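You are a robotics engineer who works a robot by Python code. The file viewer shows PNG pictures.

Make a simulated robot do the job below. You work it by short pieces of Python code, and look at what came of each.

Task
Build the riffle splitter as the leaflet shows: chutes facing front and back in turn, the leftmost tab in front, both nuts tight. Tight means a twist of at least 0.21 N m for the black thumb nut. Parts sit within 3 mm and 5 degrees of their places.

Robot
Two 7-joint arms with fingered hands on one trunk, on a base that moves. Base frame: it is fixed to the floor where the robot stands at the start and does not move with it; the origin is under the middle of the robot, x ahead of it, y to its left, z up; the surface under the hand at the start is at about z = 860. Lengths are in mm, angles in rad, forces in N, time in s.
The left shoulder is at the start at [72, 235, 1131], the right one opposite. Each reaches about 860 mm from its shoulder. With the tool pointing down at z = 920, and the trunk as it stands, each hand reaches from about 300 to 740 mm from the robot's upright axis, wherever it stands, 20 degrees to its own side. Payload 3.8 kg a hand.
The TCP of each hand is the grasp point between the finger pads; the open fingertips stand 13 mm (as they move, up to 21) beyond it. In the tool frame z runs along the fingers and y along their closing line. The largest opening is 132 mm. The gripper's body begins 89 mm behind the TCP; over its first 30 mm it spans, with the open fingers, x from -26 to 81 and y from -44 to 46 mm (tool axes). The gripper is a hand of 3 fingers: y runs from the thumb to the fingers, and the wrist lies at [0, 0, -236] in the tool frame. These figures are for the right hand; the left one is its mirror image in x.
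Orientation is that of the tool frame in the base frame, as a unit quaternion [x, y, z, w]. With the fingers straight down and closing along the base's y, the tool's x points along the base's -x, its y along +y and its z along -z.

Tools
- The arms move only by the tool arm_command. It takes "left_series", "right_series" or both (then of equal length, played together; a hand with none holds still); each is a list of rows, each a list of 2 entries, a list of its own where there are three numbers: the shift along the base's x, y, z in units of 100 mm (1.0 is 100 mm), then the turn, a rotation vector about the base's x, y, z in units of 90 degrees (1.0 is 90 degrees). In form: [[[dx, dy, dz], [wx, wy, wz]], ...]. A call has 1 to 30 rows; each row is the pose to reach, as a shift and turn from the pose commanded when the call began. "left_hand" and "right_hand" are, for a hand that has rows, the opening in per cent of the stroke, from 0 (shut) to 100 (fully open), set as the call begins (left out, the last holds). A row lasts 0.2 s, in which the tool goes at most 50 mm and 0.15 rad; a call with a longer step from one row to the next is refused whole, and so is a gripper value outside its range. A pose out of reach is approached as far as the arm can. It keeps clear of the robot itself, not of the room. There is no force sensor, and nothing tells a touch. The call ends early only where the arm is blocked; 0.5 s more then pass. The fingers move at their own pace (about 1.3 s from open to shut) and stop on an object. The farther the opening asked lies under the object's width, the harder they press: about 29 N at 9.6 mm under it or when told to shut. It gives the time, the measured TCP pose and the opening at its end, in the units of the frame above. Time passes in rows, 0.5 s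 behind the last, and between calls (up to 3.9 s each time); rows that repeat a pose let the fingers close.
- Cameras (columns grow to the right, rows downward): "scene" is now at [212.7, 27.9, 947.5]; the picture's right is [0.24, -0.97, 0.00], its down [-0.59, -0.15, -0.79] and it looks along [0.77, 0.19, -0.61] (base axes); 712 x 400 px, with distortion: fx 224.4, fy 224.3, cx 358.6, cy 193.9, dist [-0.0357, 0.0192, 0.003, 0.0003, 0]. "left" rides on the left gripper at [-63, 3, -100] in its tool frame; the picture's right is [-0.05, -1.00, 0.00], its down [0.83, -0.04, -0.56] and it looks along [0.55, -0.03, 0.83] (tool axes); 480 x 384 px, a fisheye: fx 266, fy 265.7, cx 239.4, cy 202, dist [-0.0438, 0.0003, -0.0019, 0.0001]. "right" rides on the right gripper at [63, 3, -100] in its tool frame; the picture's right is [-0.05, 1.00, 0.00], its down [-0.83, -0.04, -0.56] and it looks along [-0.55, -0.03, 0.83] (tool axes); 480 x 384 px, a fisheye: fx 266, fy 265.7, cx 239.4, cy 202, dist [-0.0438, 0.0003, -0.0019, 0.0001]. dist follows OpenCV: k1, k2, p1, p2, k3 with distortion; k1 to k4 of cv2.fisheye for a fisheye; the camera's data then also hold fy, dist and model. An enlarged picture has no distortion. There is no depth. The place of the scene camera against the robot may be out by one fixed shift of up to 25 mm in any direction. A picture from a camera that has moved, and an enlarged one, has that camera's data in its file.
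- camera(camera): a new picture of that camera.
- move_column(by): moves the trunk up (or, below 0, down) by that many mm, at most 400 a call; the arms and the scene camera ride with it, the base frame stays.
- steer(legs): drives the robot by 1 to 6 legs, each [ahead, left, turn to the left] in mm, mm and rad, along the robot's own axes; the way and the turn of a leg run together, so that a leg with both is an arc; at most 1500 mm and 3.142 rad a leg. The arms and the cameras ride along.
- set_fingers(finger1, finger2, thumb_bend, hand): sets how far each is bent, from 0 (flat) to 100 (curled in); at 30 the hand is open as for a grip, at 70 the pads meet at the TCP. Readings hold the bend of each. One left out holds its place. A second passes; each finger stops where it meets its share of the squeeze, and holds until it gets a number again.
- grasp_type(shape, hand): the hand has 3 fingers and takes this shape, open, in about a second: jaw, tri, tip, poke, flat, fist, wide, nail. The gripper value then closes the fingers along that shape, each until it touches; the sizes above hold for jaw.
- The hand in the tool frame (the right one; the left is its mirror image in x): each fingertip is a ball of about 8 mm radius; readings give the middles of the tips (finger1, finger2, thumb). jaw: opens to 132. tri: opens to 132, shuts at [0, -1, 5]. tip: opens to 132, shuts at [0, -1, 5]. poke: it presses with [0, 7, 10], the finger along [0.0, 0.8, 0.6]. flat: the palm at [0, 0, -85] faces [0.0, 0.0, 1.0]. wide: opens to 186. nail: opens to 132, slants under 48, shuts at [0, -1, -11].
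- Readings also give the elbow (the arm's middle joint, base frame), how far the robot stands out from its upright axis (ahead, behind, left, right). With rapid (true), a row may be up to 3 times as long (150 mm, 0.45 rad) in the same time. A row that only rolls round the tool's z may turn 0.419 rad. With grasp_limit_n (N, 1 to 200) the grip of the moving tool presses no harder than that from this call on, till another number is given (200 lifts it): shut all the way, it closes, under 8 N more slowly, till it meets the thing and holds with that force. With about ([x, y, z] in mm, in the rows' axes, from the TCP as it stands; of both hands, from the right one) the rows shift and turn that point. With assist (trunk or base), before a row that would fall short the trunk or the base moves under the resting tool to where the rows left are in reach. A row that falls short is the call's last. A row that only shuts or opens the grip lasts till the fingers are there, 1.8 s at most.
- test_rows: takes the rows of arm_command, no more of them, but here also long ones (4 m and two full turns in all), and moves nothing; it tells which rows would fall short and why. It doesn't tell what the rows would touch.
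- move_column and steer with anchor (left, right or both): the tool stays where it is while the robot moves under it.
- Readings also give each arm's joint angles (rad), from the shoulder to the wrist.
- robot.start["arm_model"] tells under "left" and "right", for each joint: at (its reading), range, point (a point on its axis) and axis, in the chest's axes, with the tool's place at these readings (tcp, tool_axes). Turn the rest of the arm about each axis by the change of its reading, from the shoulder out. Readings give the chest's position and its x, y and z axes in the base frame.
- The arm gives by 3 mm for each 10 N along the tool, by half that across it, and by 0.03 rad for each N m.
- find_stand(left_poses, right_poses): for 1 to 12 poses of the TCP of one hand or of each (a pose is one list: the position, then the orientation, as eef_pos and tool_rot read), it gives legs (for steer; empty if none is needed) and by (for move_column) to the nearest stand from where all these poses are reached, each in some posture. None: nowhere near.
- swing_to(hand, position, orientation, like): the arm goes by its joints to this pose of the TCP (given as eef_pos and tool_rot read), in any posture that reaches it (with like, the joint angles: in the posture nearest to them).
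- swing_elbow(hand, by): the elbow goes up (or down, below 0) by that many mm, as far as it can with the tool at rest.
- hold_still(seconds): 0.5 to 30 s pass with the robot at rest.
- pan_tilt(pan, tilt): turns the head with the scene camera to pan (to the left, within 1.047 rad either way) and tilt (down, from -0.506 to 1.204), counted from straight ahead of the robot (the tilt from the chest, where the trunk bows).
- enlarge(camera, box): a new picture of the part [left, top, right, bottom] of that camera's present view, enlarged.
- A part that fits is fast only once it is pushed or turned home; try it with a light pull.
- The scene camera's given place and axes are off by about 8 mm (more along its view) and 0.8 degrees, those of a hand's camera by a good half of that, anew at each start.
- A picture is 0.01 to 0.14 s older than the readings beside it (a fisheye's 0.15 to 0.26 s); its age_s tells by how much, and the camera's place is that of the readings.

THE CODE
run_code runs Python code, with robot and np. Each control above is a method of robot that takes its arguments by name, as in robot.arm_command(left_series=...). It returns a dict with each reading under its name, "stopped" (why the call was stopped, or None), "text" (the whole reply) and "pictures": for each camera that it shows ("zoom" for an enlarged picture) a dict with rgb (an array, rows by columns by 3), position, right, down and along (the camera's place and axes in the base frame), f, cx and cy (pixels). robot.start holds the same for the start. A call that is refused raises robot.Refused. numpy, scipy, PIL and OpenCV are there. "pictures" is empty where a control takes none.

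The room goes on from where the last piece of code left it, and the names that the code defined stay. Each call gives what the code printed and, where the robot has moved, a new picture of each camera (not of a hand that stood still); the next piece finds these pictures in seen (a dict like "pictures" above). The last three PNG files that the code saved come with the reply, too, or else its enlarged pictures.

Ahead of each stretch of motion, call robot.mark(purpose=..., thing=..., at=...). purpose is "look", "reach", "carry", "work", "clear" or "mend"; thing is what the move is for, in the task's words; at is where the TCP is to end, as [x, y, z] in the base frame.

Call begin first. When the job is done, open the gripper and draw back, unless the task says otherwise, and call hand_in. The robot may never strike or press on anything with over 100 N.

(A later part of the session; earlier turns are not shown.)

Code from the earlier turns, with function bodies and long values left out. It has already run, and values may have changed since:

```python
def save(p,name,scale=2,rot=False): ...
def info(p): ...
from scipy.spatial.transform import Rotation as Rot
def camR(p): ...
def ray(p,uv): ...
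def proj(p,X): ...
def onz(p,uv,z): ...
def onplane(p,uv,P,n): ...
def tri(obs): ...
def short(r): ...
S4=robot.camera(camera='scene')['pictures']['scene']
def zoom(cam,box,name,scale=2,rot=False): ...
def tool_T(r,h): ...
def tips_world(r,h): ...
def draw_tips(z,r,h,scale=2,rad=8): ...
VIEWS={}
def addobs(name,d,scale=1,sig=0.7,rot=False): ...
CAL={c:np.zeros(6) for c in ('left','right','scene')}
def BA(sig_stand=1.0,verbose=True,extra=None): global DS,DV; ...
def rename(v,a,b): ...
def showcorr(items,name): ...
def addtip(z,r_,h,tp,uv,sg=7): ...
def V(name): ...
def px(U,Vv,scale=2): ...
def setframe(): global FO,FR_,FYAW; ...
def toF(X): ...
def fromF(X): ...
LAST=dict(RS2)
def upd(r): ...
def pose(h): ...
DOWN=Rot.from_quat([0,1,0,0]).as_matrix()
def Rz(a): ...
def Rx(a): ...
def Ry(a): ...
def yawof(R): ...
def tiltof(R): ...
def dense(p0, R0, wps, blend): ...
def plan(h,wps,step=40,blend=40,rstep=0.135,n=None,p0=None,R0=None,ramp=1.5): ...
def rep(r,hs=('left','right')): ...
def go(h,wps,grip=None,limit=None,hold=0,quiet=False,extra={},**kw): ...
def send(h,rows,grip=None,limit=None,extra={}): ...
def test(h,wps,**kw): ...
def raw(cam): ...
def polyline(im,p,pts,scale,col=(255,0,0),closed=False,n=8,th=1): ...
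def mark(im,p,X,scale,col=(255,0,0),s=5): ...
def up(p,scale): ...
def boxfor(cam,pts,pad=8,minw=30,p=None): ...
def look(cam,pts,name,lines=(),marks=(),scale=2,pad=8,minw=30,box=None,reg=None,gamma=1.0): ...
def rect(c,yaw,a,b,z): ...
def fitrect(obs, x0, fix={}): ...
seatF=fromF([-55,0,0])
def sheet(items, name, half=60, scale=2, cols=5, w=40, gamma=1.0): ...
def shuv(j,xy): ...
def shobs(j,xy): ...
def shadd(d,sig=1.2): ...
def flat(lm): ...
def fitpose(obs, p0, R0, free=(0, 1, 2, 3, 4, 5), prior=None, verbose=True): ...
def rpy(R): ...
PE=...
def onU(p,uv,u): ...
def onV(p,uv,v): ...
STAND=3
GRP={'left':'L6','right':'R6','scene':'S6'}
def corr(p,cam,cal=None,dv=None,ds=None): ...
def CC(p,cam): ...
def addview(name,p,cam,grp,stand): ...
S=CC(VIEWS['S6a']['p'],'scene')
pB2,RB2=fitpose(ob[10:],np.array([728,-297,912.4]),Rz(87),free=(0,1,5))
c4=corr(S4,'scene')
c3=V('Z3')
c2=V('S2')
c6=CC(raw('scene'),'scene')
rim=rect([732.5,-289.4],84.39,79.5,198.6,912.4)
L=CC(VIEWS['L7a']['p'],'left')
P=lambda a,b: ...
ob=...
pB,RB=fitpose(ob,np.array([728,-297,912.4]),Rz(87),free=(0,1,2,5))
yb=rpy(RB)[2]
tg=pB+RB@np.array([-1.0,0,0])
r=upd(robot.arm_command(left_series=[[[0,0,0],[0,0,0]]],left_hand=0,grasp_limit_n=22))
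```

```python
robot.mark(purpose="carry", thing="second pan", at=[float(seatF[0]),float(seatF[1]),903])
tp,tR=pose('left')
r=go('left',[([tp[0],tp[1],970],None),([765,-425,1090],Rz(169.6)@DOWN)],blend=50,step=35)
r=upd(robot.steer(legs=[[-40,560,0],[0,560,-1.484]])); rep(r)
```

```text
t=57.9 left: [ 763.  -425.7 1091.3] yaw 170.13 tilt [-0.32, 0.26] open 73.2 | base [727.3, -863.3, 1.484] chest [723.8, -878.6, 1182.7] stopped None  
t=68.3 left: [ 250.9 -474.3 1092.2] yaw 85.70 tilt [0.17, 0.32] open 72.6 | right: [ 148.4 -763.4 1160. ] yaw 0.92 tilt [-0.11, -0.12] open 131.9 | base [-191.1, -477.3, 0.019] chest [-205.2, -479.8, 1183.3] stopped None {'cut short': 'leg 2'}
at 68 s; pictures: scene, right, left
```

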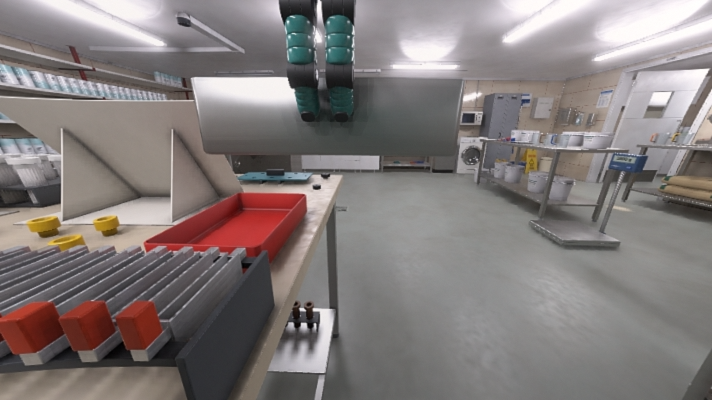

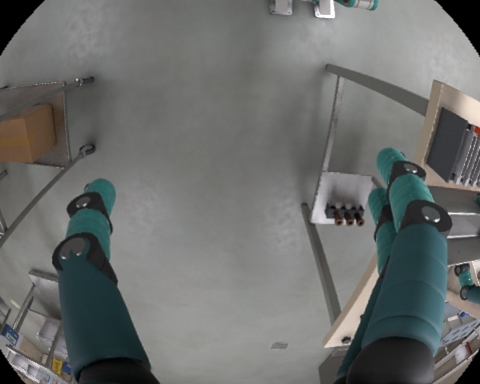

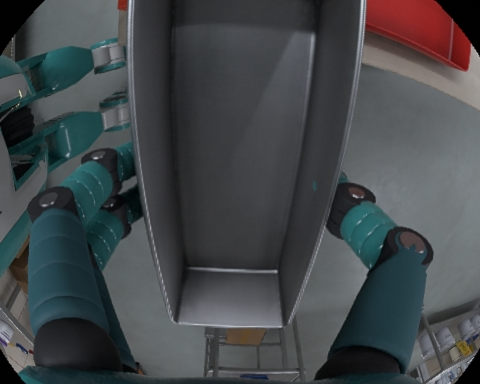

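```python
STAND=4; DS[4]=np.zeros(3); GRP={'left':'L8','right':'R8','scene':'S8'}
q=look('scene',None,'z1.png',box=[0,230,290,399],reg='S8a',scale=2)
q=look('right',None,'z2.png',box=[410,80,479,200],reg='R8a',scale=2)
```

```text
at 68 s; pictures: z1.png, z2.png
```

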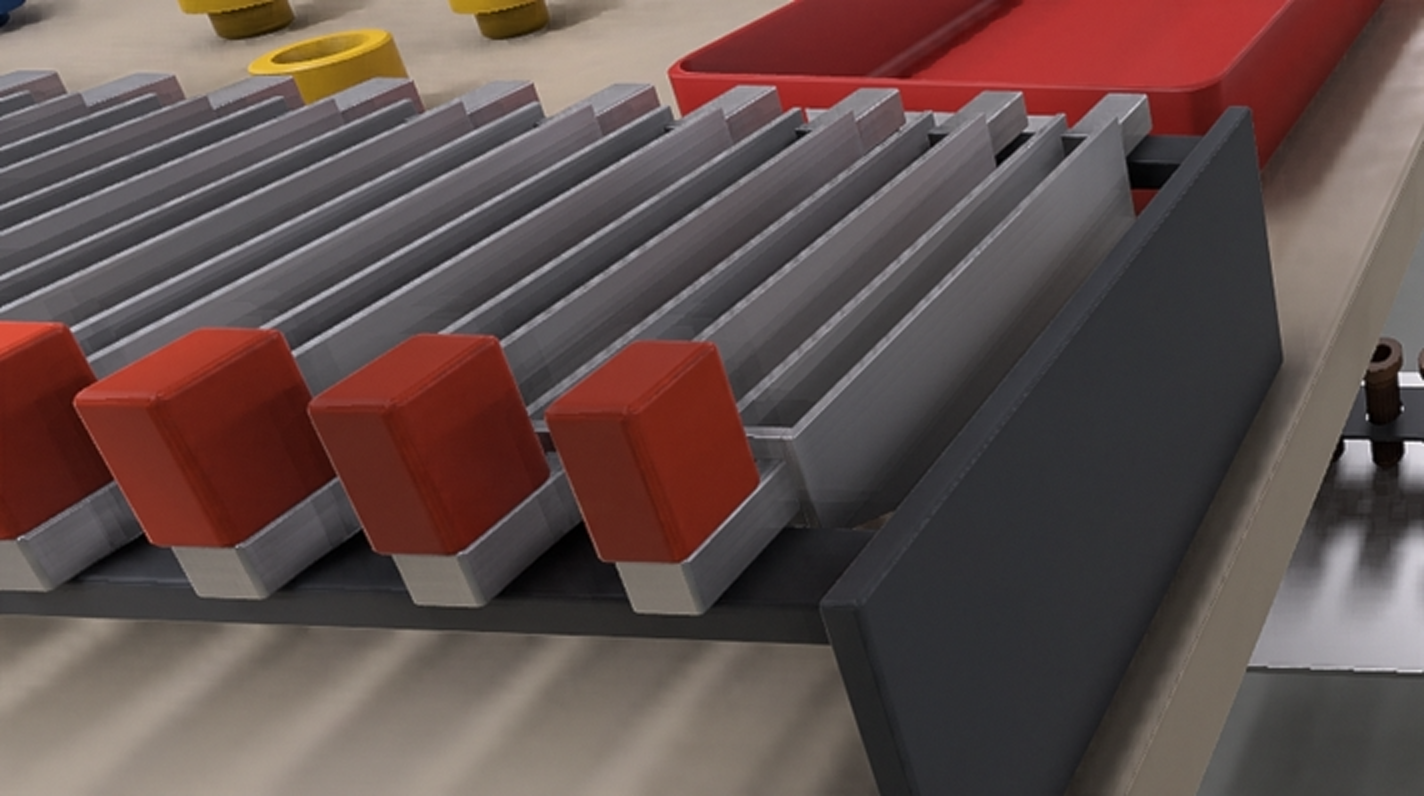

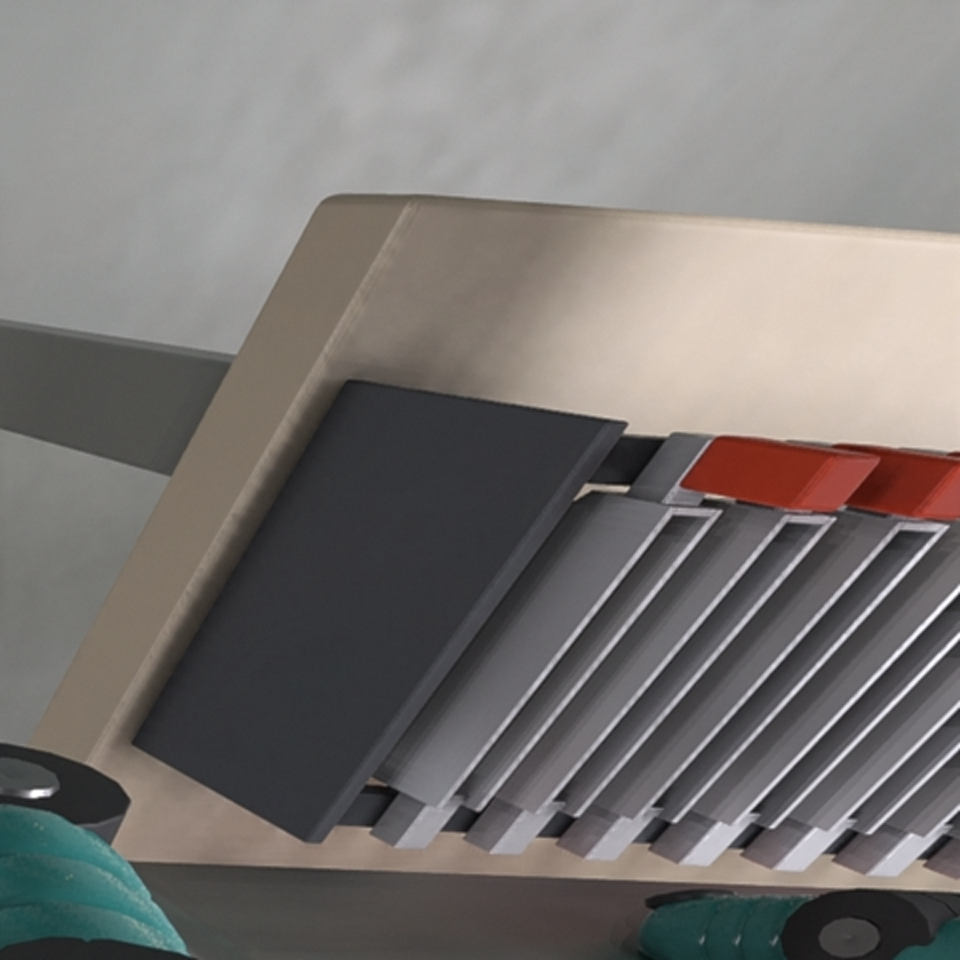

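```python
r=upd(robot.steer(legs=[[15,705,-0.02]])); rep(r)
tg=fromF([-55.2-2.5,0,0])
r=go('left',[([tg[0],tg[1],1062],Rz(84.7)@DOWN)],step=30)
STAND=5; DS[5]=np.zeros(3); GRP={'left':'L9','right':'R9','scene':'S9'}
sheet([('scene',k) for k in ('bNL','bNR','pNL','pNR','sL','sR','hNR','hFR')]+[('right',k) for k in ('bNR','bFR','pNR','pFR','sR','y1','y2')],'z1.png')
q=look('scene',None,'z2.png',box=[235,95,505,245],reg='S9a',scale=2)
q=look('left',None,'z3.png',box=[110,0,390,345],reg='L9a',scale=2.5)
```

```text
t=74.8 left: [ 266.8  217.9 1093.1] yaw 83.51 tilt [0.18, 0.31] open 72.6 | right: [ 152.8  -68.7 1160.7] yaw -0.92 tilt [-0.0, -0.11] open 131.9 | base [-170.7, 227.2, -0.014] chest [-190.9, 226.4, 1183.1] stopped None  
t=75.9 left: [ 257.6  196.7 1059.8] yaw 84.57 tilt [0.15, -0.17] open 72.6 | base [-170.6, 227.1, -0.014] chest [-189.6, 225.3, 1184.0] stopped None
at 76 s; pictures: scene, right, left, z1.png, z2.png, z3.png
```

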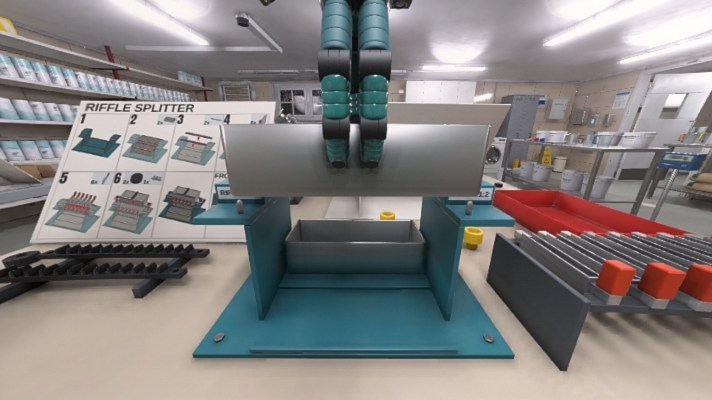

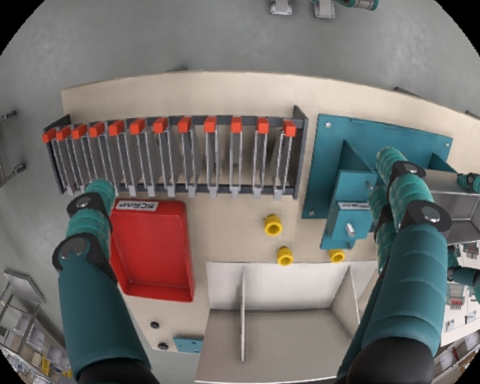

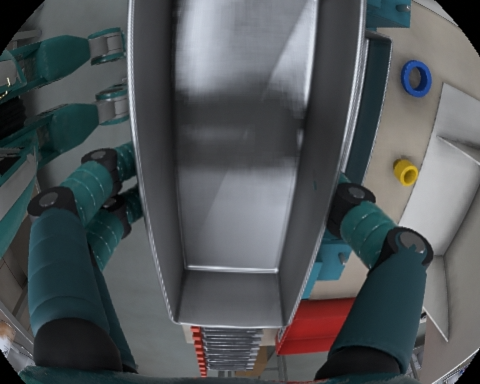

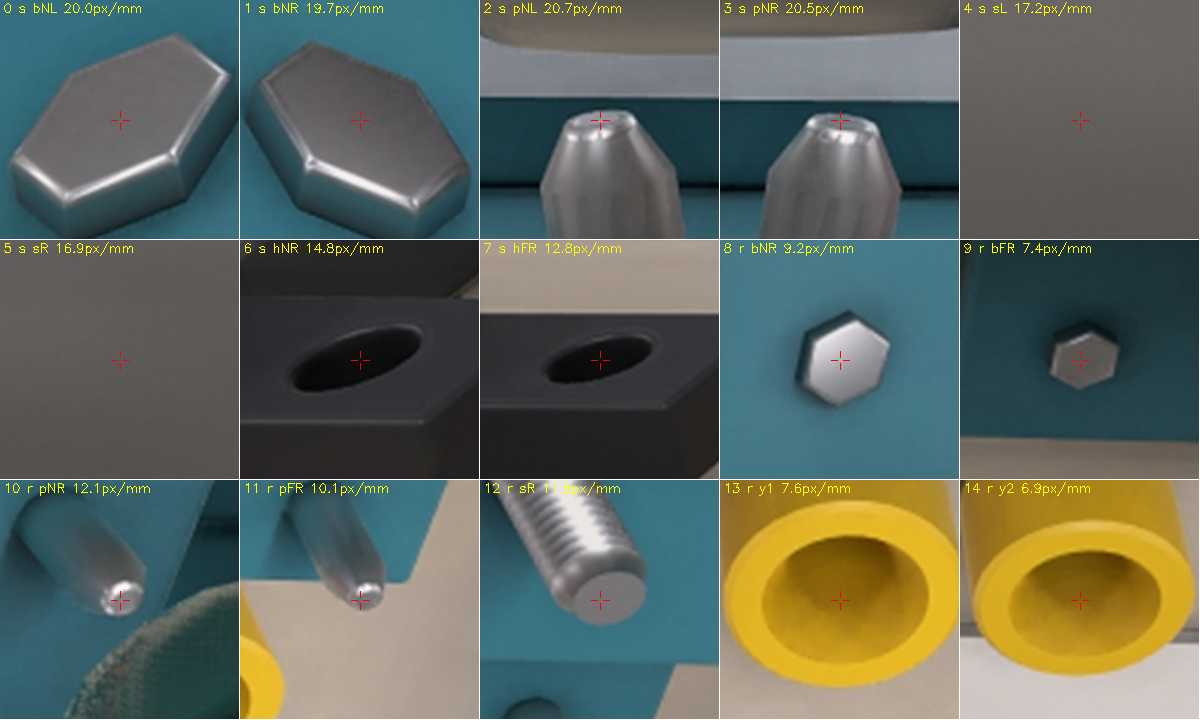

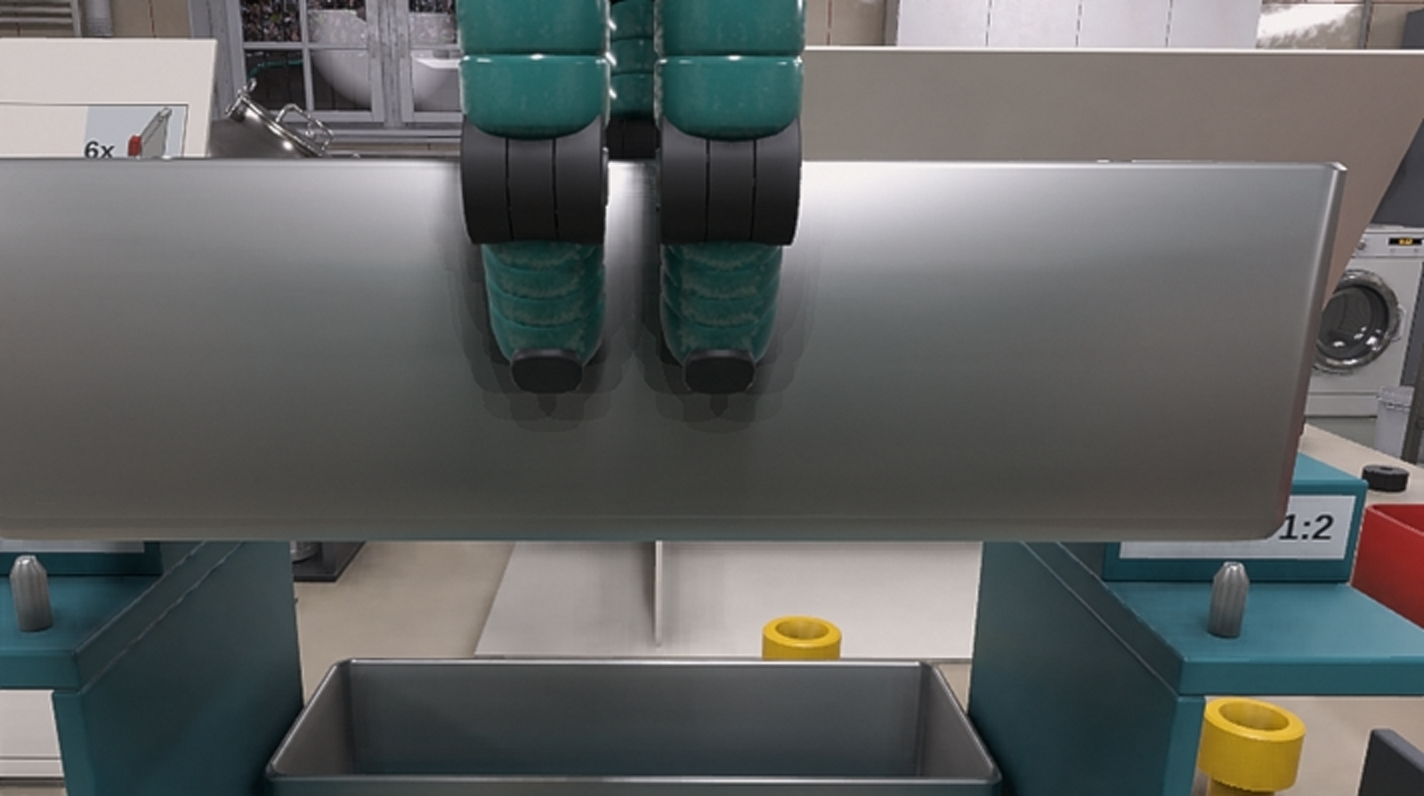

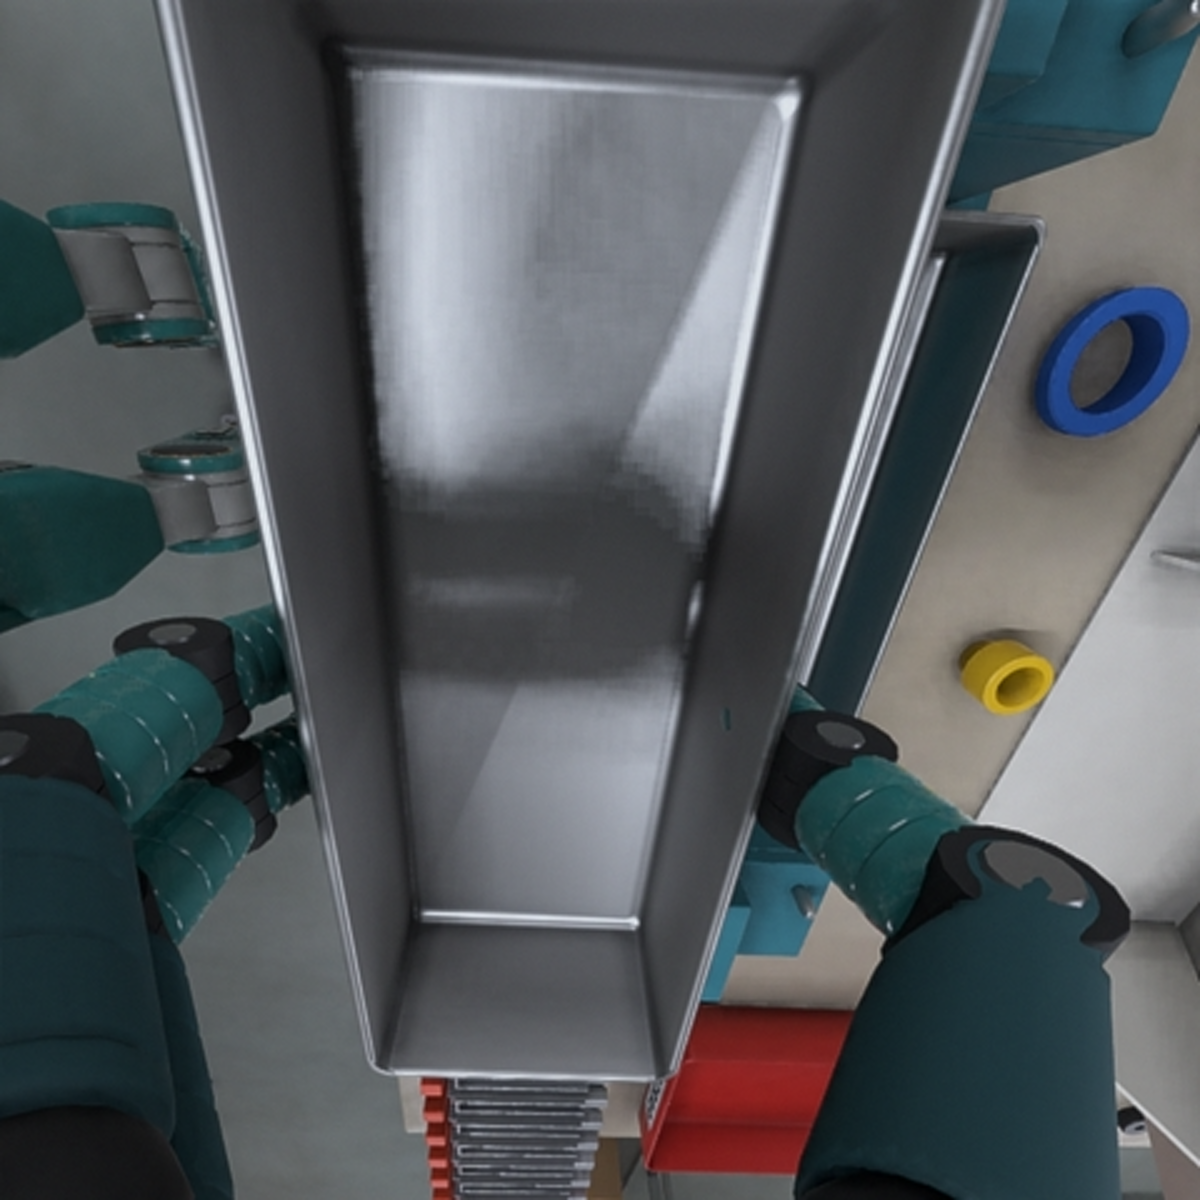

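```python
shadd({0:(120,115),1:(363,124),2:(600,124),3:(842,125),6:(357,359),7:(599,359),8:(847,363),9:(1086,361),10:(122,598),11:(366,596),12:(608,598),13:(845,599),14:(1084,602)})
q=look('scene',None,'z2.png',box=[200,100,510,260],reg='S9b',scale=2)
```

```text
at 76 s; pictures: z2.png
```

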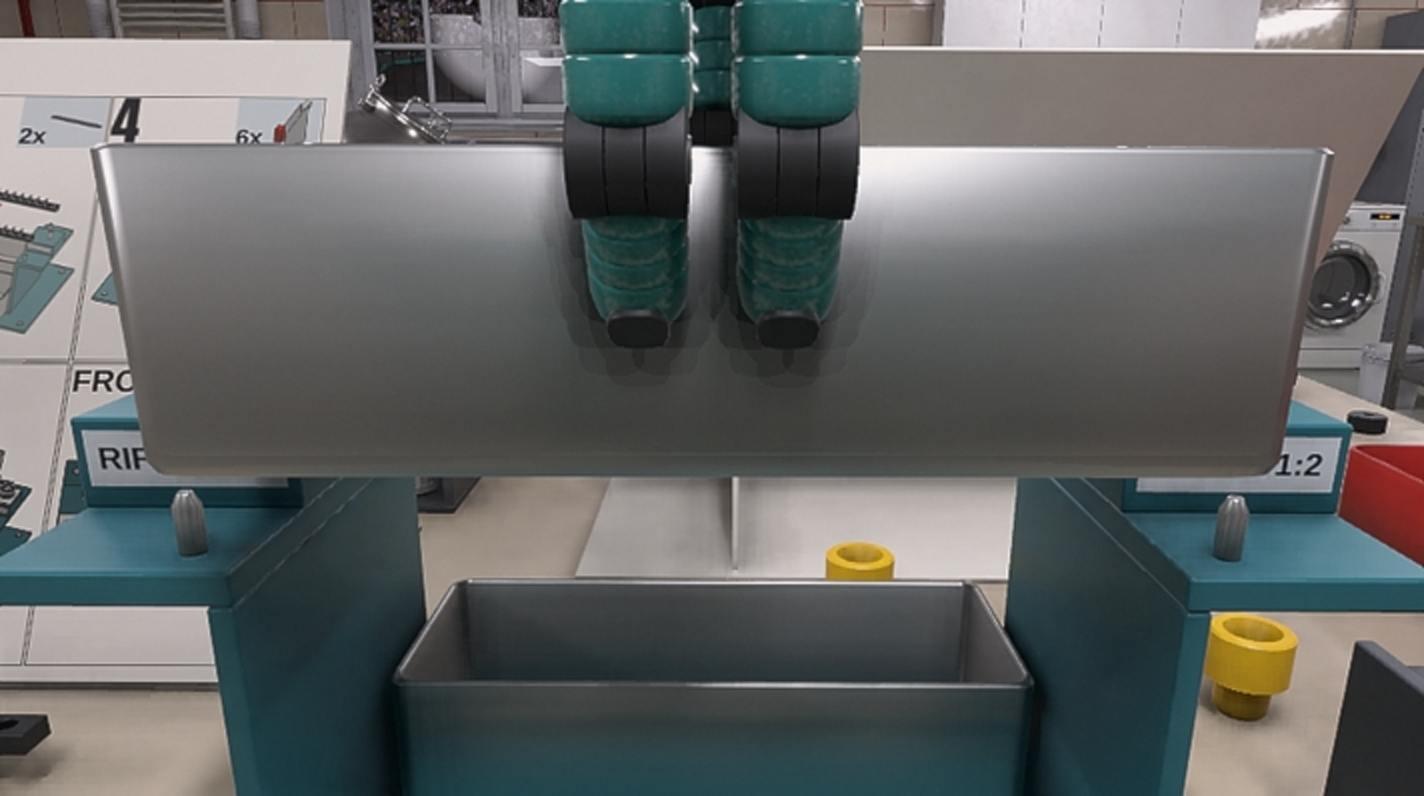

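```python
s=BA(1.0,extra=flat,verbose=False); setframe(); print(FO,np.degrees(FYAW))
S=V('S9b'); L=CC(VIEWS['L9a']['p'],'left')
ob=[(S,px(95,170))+PE['vNL'],(S,px(142,440))+PE['vNL'],(S,px(1331,175))+PE['vNR'],(S,px(1283,440))+PE['vNR'],(S,px(150,143))+PE['near'],(S,px(1280,148))+PE['near'],(S,px(250,476))+PE['botN'],(S,px(1200,477))+PE['botN']]
obL=[(L,P(165,50))+PE['near'],(L,P(260,530))+PE['near'],(L,P(364,1050))+PE['near'],(L,P(990,50))+PE['far'],(L,P(838,550))+PE['far'],(L,P(686,1050))+PE['far'],(L,P(400,1077))+PE['right'],(L,P(640,1083))+PE['right']]
tp,tR=pose('left')
for o in (ob,obL,ob+obL):
    pp,pR=fitpose(o,tp+[2,0,15],Rz(-5.3),prior=[5,5,5,1,0.5,1]); print(toF(pp),rpy(pR),'in hand',(pp-tp)@tR)
```

```text
[314.9 193.6   0. ] -5.292869411156665
res [-0.2 -0.5 -0.3 -0.5 -1.7  0.5  1.7  0.7  0.   0.2 -0.1  0.3  0.1  0.2]
[ -55.3   -1.1 1074.3] [0.17, 0.04, -5.16] in hand [ -1.   -2.  -14.5]
res [ 0.   0.1 -0.1 -0.3 -0.1  0.4 -0.1  0.1  0.1 -0.   0.2 -0.2 -0.   0.6]
[ -55.   -2. 1076.] [-0.12, -0.02, -4.95] in hand [ -0.1  -2.4 -16.2]
res [ 0.1  0.1 -0.4 -0.7 -1.4 -0.6  2.   1.9  0.2  0.3  0.2  0.3  0.4  0.9  1.1  1.2  0.   0.1  0.1 -0.2 -0.4  0.7]
[ -55.2   -1.5 1075.1] [-0.08, -0.12, -4.92] in hand [ -0.7  -2.2 -15.3]
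at 76 s; pictures: none, as the robot has not moved
```

```python
tp,tR=pose('left'); tgt=tp+FR_@np.array([0,1.1,0]); Rt=Rz(-0.25)@tR
r=go('left',[([tgt[0],tgt[1],1054],Rt),([tgt[0],tgt[1],1030],None)],step=12,blend=3); print(toF(pose('left')[0]),toF(tgt))
q=look('scene',None,'z2.png',box=[200,130,510,290],reg='S9c',scale=2)
```

```text
t=76.9 left: [ 257.6  199.5 1027.9] yaw 84.57 tilt [0.07, -0.25] open 72.6 | base [-170.6, 227.0, -0.014] chest [-189.4, 225.3, 1184.0] stopped None  
[ -57.6    0.6 1027.9] [ -57.3   -1.1 1059.8]
at 77 s; pictures: scene, left, z2.png
```

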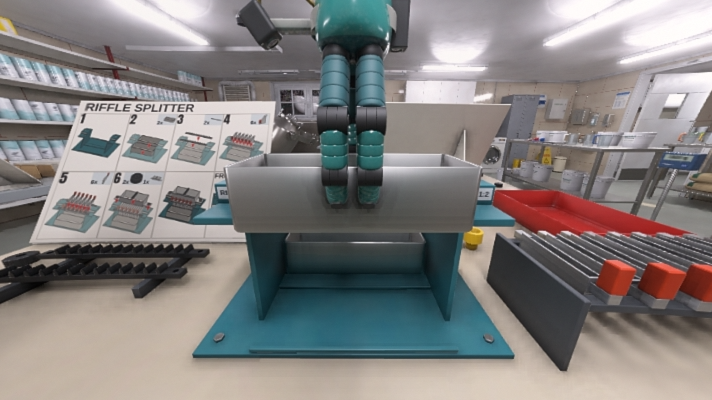

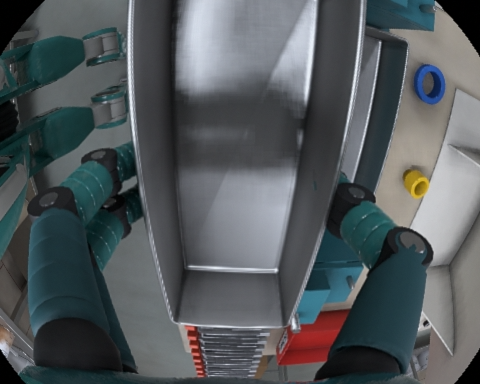

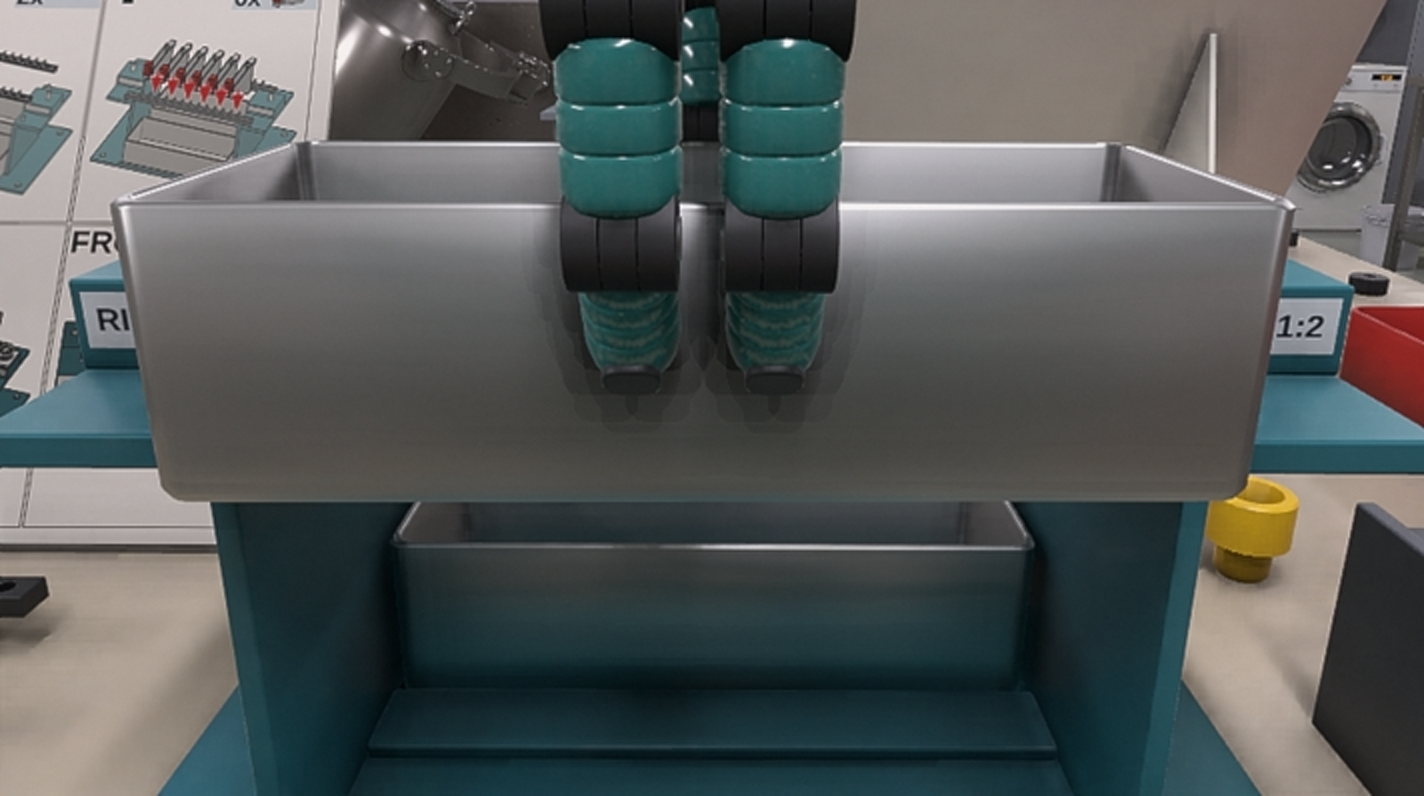

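```python
S=V('S9c')
ob=[(S,px(114,230))+PE['vNL'],(S,px(158,470))+PE['vNL'],(S,px(1291,235))+PE['vNR'],(S,px(1249,470))+PE['vNR'],(S,px(350,141))+PE['far'],(S,px(1080,142))+PE['far'],(S,px(250,501))+PE['botN'],(S,px(1150,501))+PE['botN'],(S,px(200,172))+PE['left'],(S,px(1210,172))+PE['right']]
tp,tR=pose('left'); pp,pR=fitpose(ob,tp+[2,0,15],Rz(-5.3),prior=[5,5,5,1,0.5,1]); print(toF(pp),rpy(pR),'in hand',(pp-tp)@tR)
print(onU(S,px(212,510),-63),onU(S,px(1206,510),-63),onU(S,px(236,510),-63),onU(S,px(1181,510),-63))
```

```text
res [-0.3 -0.4 -0.2 -0.5  0.6  0.7  1.1  0.9  0.2  0.3 -0.1 -0.   0.1 -0.4 -0.5  0.1]
[ -56.3    0.7 1043.5] [-0.21, -0.15, -5.27] in hand [ -0.1  -1.3 -15.6]
[-62.9 107.3 970.5] [ -63.1 -106.8  971.7] [-62.9 102.1 970.6] [ -63.1 -101.4  971.6]
at 77 s; pictures: none, as the robot has not moved
```

```python
tp,tR=pose('left'); tgt=tp+FR_@np.array([0.9,-0.5,0])
r=go('left',[([tgt[0],tgt[1],1022],None),([tgt[0],tgt[1],911],None)],step=18,blend=3); print(toF(pose('left')[0]),toF(tgt))
q=look('scene',None,'z2.png',box=[220,230,490,375],reg='S9d',scale=2)
```

```text
t=79.0 left: [257.7 197.3 912.8] yaw 84.57 tilt [0.15, -0.17] open 72.6 | base [-170.6, 227.0, -0.014] chest [-189.5, 225.3, 1184.0] stopped None  
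[-57.3  -1.6 912.8] [ -56.7    0.1 1027.9]
at 79 s; pictures: scene, left, z2.png
```

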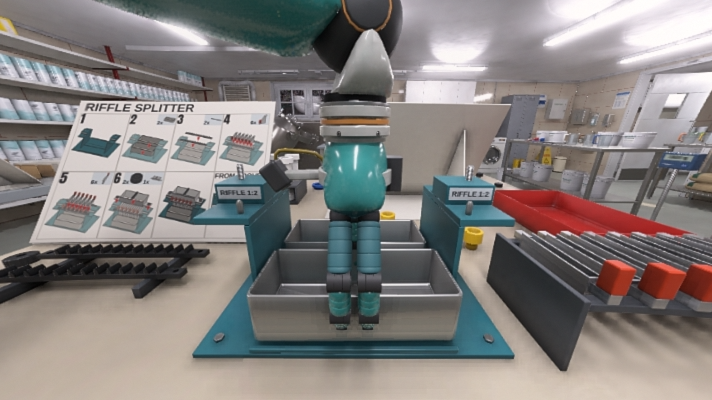

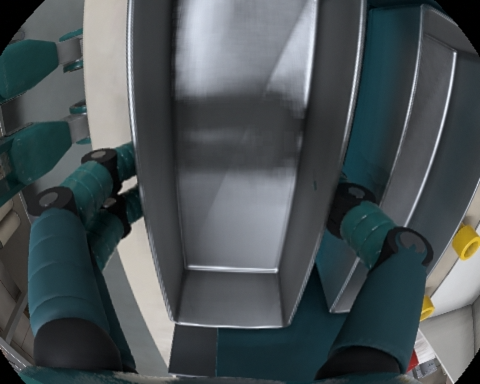

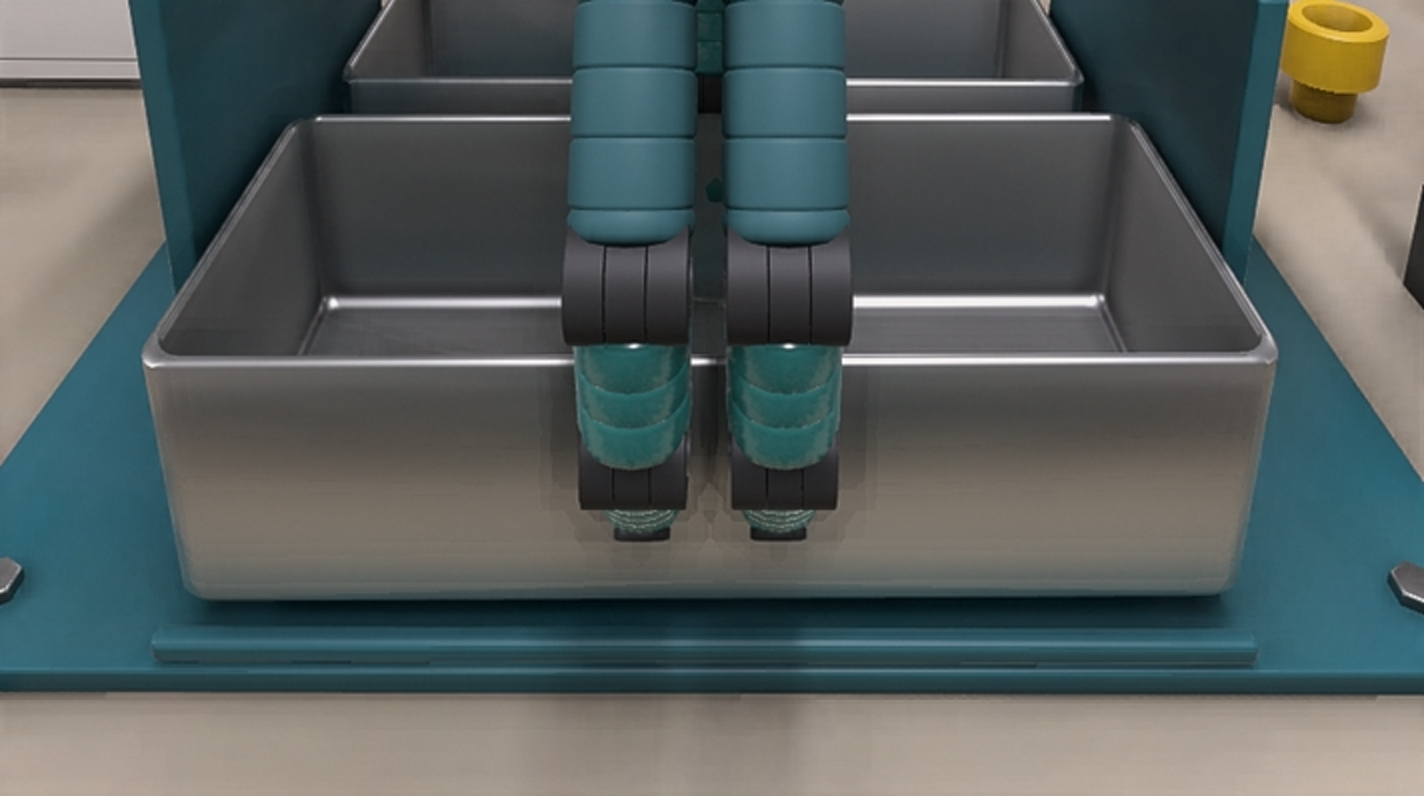

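```python
S=V('S9d')
ob=[(S,px(146,390))+PE['vNL'],(S,px(182,570))+PE['vNL'],(S,px(1273,390))+PE['vNR'],(S,px(1238,570))+PE['vNR'],(S,px(350,115))+PE['far'],(S,px(1080,114))+PE['far'],(S,px(250,600))+PE['botN'],(S,px(1180,595))+PE['botN'],(S,px(215,237))+PE['left'],(S,px(1205,228))+PE['right'],(S,px(250,359))+PE['near'][:2]+(0,),(S,px(1180,356))+PE['near'][:2]+(0,)]
tp,tR=pose('left'); pp,pR=fitpose(ob,tp+[2,0,15],Rz(-5.3),prior=[5,5,5,1,0.5,1]); print(toF(pp),rpy(pR),'in hand',(pp-tp)@tR)
```

```text
res [ 0.1 -0.5  0.  -0.7  0.3  0.4  1.2  0.9 -0.1  0.  -0.4 -0.6 -0.1  0.2 -0.1 -0.3  0.1  0.4]
[-56.1  -0.6 927.3] [-0.2, -0.0, -5.1] in hand [ -0.9  -1.3 -14.5]
at 79 s; pictures: none, as the robot has not moved
```

```python
tp,tR=pose('left'); tgt=tp+FR_@np.array([1.1,0.4,0])
r=go('left',[([tgt[0],tgt[1],tp[2]-2.5],None),([tgt[0],tgt[1],tp[2]-9.6],None)],step=5,blend=2); print(toF(pose('left')[0]))
q=look('scene',None,'z2.png',box=[220,230,490,375],reg='S9e',scale=2)
```

```text
t=80.0 left: [260.5 199.3 908.3] yaw 84.73 tilt [0.63, -0.35] open 72.0 | base [-170.7, 227.1, -0.014] chest [-191.2, 225.6, 1181.7] stopped None  
[-54.7   0.7 908.3]
at 80 s; pictures: scene, left, z2.png
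```

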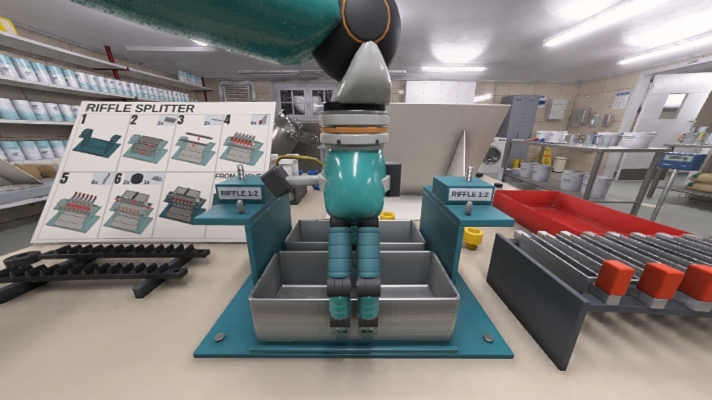

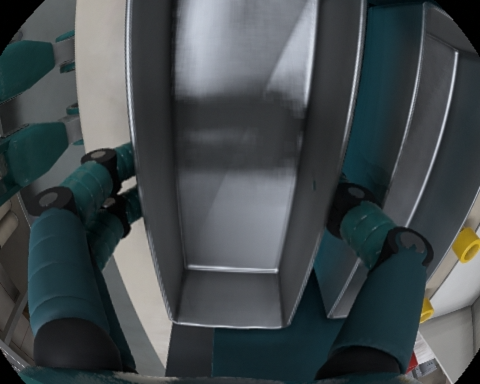

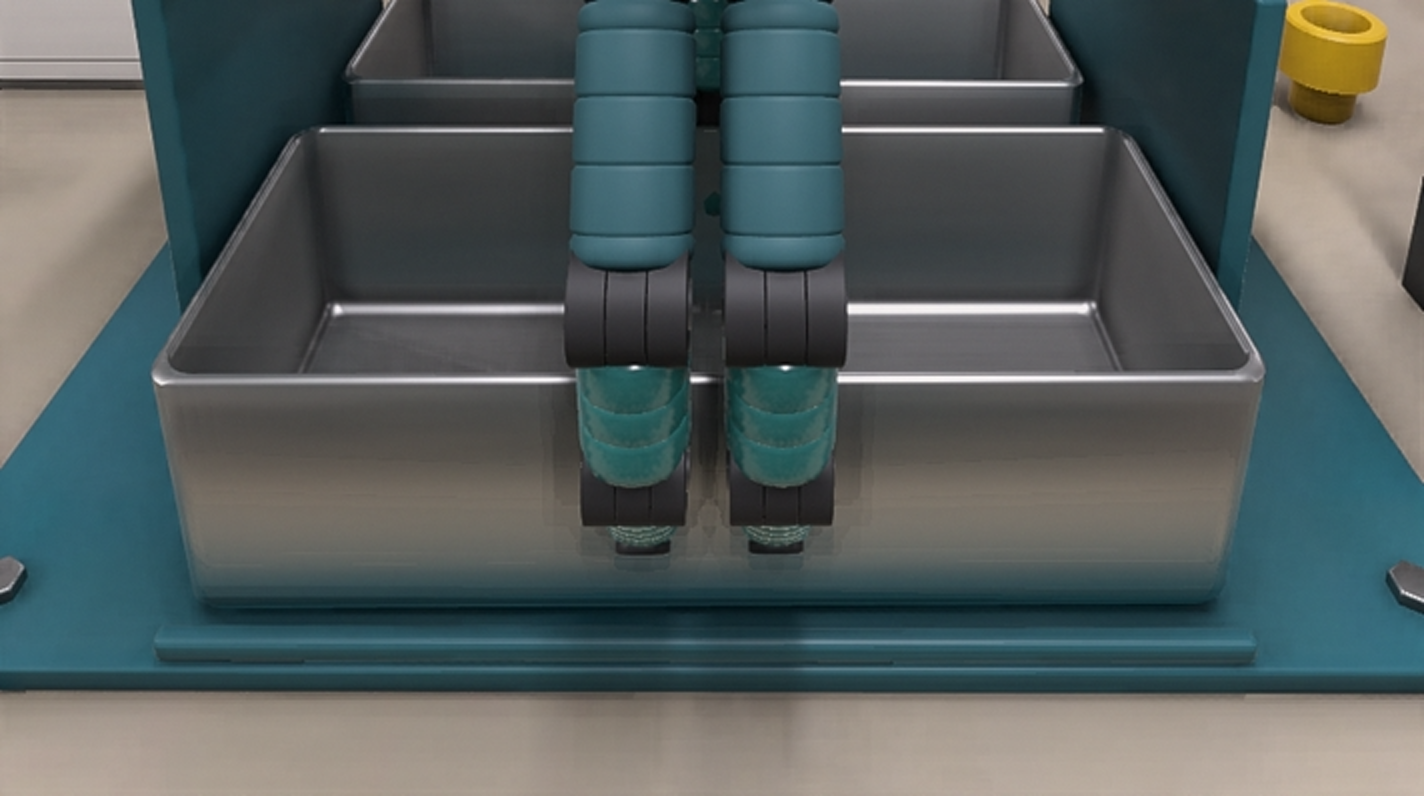

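```python
S=CC(raw('scene'),'scene'); print(S['position'],V('S9d')['position'])
S=corr(VIEWS['S9e']['p'],'scene',None,DV['S9'],DS[5])
print('wall check',onU(S,px(134,10),-63),onU(S,px(1287,10),-63),'lip',toF(onz(S,px(700,627),868)),toF(onz(V('S9d'),px(700,629),868)))
ob=[(S,px(155,410))+PE['vNL'],(S,px(191,580))+PE['vNL'],(S,px(1261,410))+PE['vNR'],(S,px(1226,575))+PE['vNR'],(S,px(350,126))+PE['far'],(S,px(1080,126))+PE['far'],(S,px(250,607))+PE['botN'],(S,px(1180,603))+PE['botN'],(S,px(222,252))+PE['left'],(S,px(1197,245))+PE['right'],(S,px(250,378))+PE['near'][:2]+(0,),(S,px(1180,376))+PE['near'][:2]+(0,)]
tp,tR=pose('left'); pp,pR=fitpose(ob,tp+[2,0,15],Rz(-5.3),prior=[5,5,5,1,1,1]); print(toF(pp),rpy(pR),'in hand',(pp-tp)@tR)
q=look('left',None,'z3.png',box=[270,100,420,330],scale=2)
```

```text
[  54.7  214.5 1073.7] [  55.6  214.4 1073.3]
wall check [-62.9 107.1 976.8] [ -63.1 -107.2  978. ] lip [-97.    1.4 868. ] [-97.2   1.2 868. ]
res [ 0.2 -0.6  0.2 -0.9  0.8  0.8  1.   0.7 -0.3  0.   0.1  0.  -0.4 -0.2 -0.1 -0.4 -0.6  0.3]
[-54.4  -0.2 922.7] [-0.17, -0.37, -5.13] in hand [  1.   -0.4 -14.4]
at 80 s; pictures: z3.png
```

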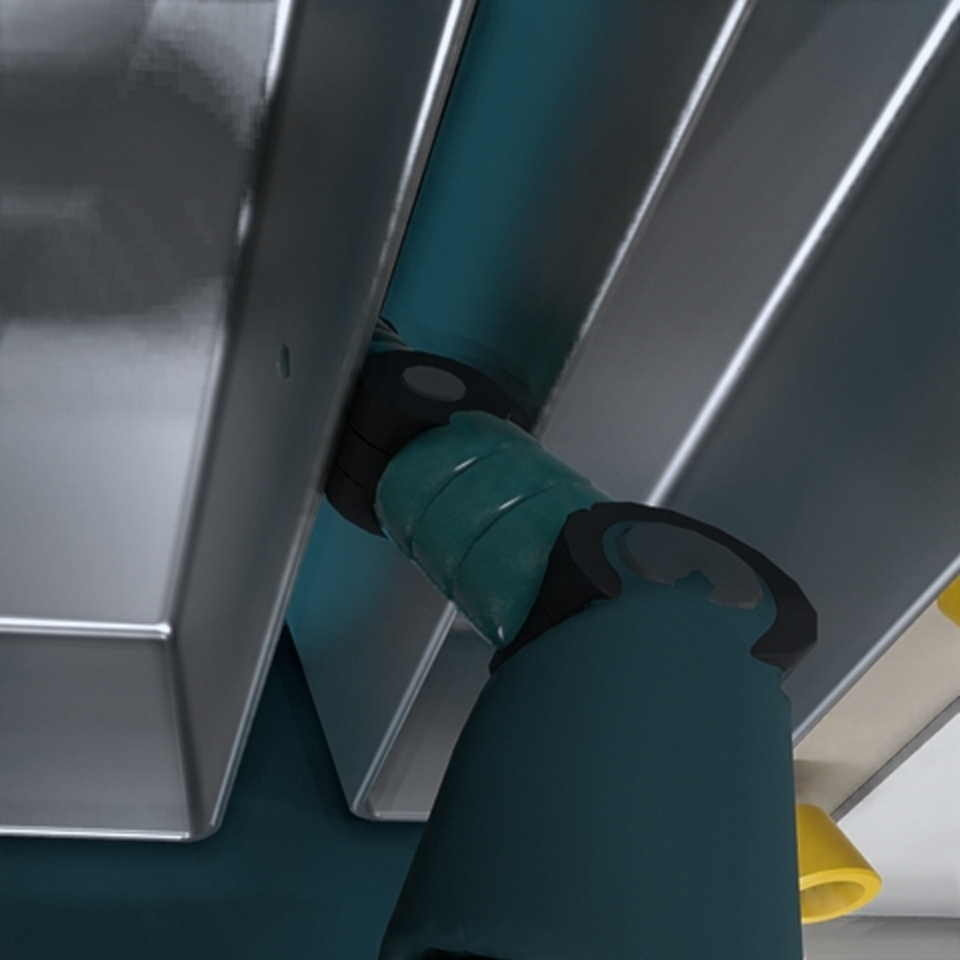

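```python
tp,tR=pose('left')
def ontoolx(p,uv,x,h='left'):
    tp,tR=pose(h); X=onplane(p,uv,tp+tR@[x,0,0],tR[:,0]); return (X-tp)@tR,toF(X)
for nm,uv,x in [('distal cap',(433,381),-10.5),('distal outer',(520,408),-9.5),('distal outer2',(490,378),-9.5),('distal inner',(358,385),-9.5),('mid cap',(690,560),-11.5),('mid outer',(812,620),-11)]: print(nm,ontoolx(q,px(*uv),x))
print('back pan rim',toF(onz(q,px(570,365),918.5)),toF(onz(q,px(400,720),918.5)),'own far rim',toF(onz(q,px(400,270),922.5)))
print(LAST['left_fingertips'])
```

```text
distal cap (array([-10.5, -47.2, -20.2]), array([ -7.7,  11.3, 928.9]))
distal outer (array([ -9.5, -56.3, -23.6]), array([  1.3,  10.3, 932.5]))
distal outer2 (array([ -9.5, -55.9, -17. ]), array([  1. ,  10.3, 925.9]))
distal inner (array([ -9.5, -38.6, -20.2]), array([-16.4,  10.3, 928.9]))
mid cap (array([-11.5, -57.1, -50.4]), array([  1.8,  12.5, 959.3]))
mid outer (array([-11. , -63.4, -56.4]), array([  8.1,  12. , 965.3]))
back pan rim [ 16.    8.5 918.5] [ 16.4 -66.9 918.5] own far rim [-12.5  22.2 922.5]
[[-11.9, 45.0, 5.3], [12.7, 44.5, 4.9], [0.2, -47.3, 4.8]]
at 80 s; pictures: none, as the robot has not moved
```

```python
robot.mark(purpose="mend", thing="second pan", at=[float(seatF[0]),float(seatF[1]),903])
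def rel(h,pts,**kw):
    rows=[[(FR_@np.array(p[:3],float)/100).tolist(),[0,0,(p[3]/90 if len(p)>3 else 0)]] for p in pts]
    a={h+'_series':rows}; a.update(kw); r=upd(robot.arm_command(**a)); rep(r,(h,)); print('F',toF(pose(h)[0])); return r
r=rel('left',[(-0.5,0,4),(-1.8,0,5.5),(-1.8,0,3),(-1.8,0,0)])
q=look('scene',None,'z2.png',box=[220,230,490,375],reg='S9f',scale=2)
```

```text
t=81.1 left: [257.6 198.9 905.7] yaw 84.65 tilt [0.08, -0.08] open 72.1 | base [-170.6, 227.0, -0.014] chest [-190.2, 226.0, 1183.3] stopped None  
F [-57.5   0.  905.7]
at 81 s; pictures: scene, z2.png
```

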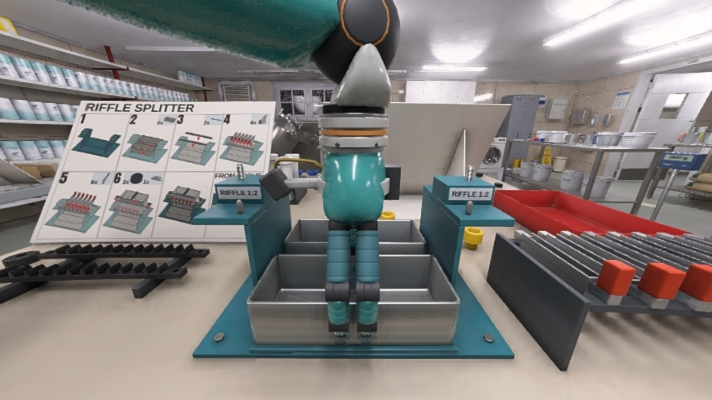

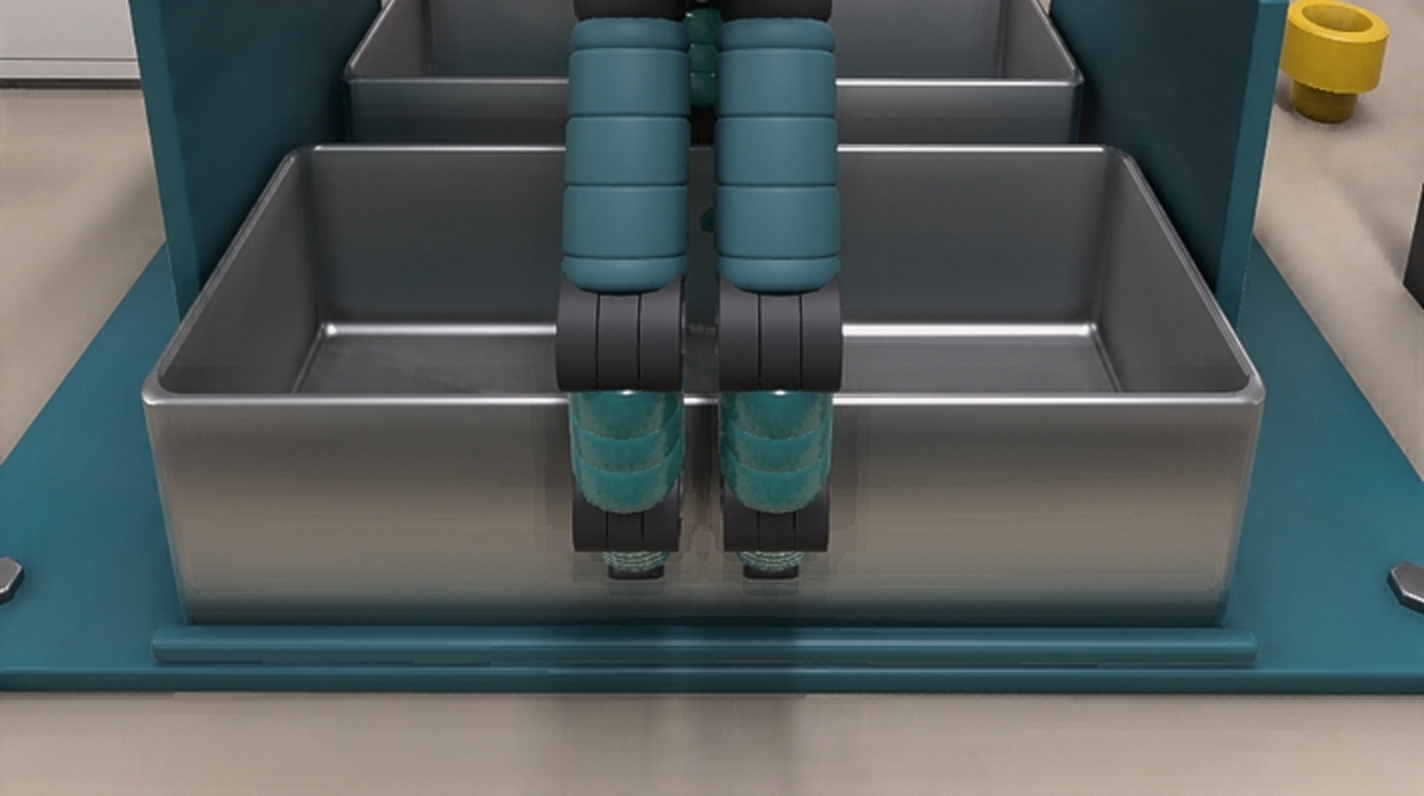

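```python
S=CC(VIEWS['S9f']['p'],'scene'); print('lip',toF(onz(S,px(700,629),868)),onU(S,px(132,10),-63),onU(S,px(1288,10),-63))
S=V('S9d')
ob=[(S,px(145,430))+PE['vNL'],(S,px(179,600))+PE['vNL'],(S,px(1262,430))+PE['vNR'],(S,px(1228,600))+PE['vNR'],(S,px(350,146))+PE['far'],(S,px(1080,146))+PE['far'],(S,px(215,272))+PE['left'],(S,px(1197,268))+PE['right'],(S,px(250,400))+PE['near'][:2]+(0,),(S,px(1180,398))+PE['near'][:2]+(0,)]
tp,tR=pose('left'); pp,pR=fitpose(ob,tp+[2,0,15],Rz(-5.3),prior=[5,5,5,1,1,1]); print(toF(pp),rpy(pR),'in hand',(pp-tp)@tR)
```

```text
lip [-97.2   1.1 868. ] [-62.9 106.8 976.6] [ -63.1 -107.4  977.7]
res [ 0.4 -0.1  0.4 -0.4 -0.   0.1 -0.3 -0.1  0.1 -0.2 -0.1  0.1 -0.3 -0.2 -0.1  0.2]
[-56.    0.5 919.1] [-0.14, -0.06, -5.16] in hand [ -0.4  -1.5 -13.4]
at 81 s; pictures: none, as the robot has not moved
```

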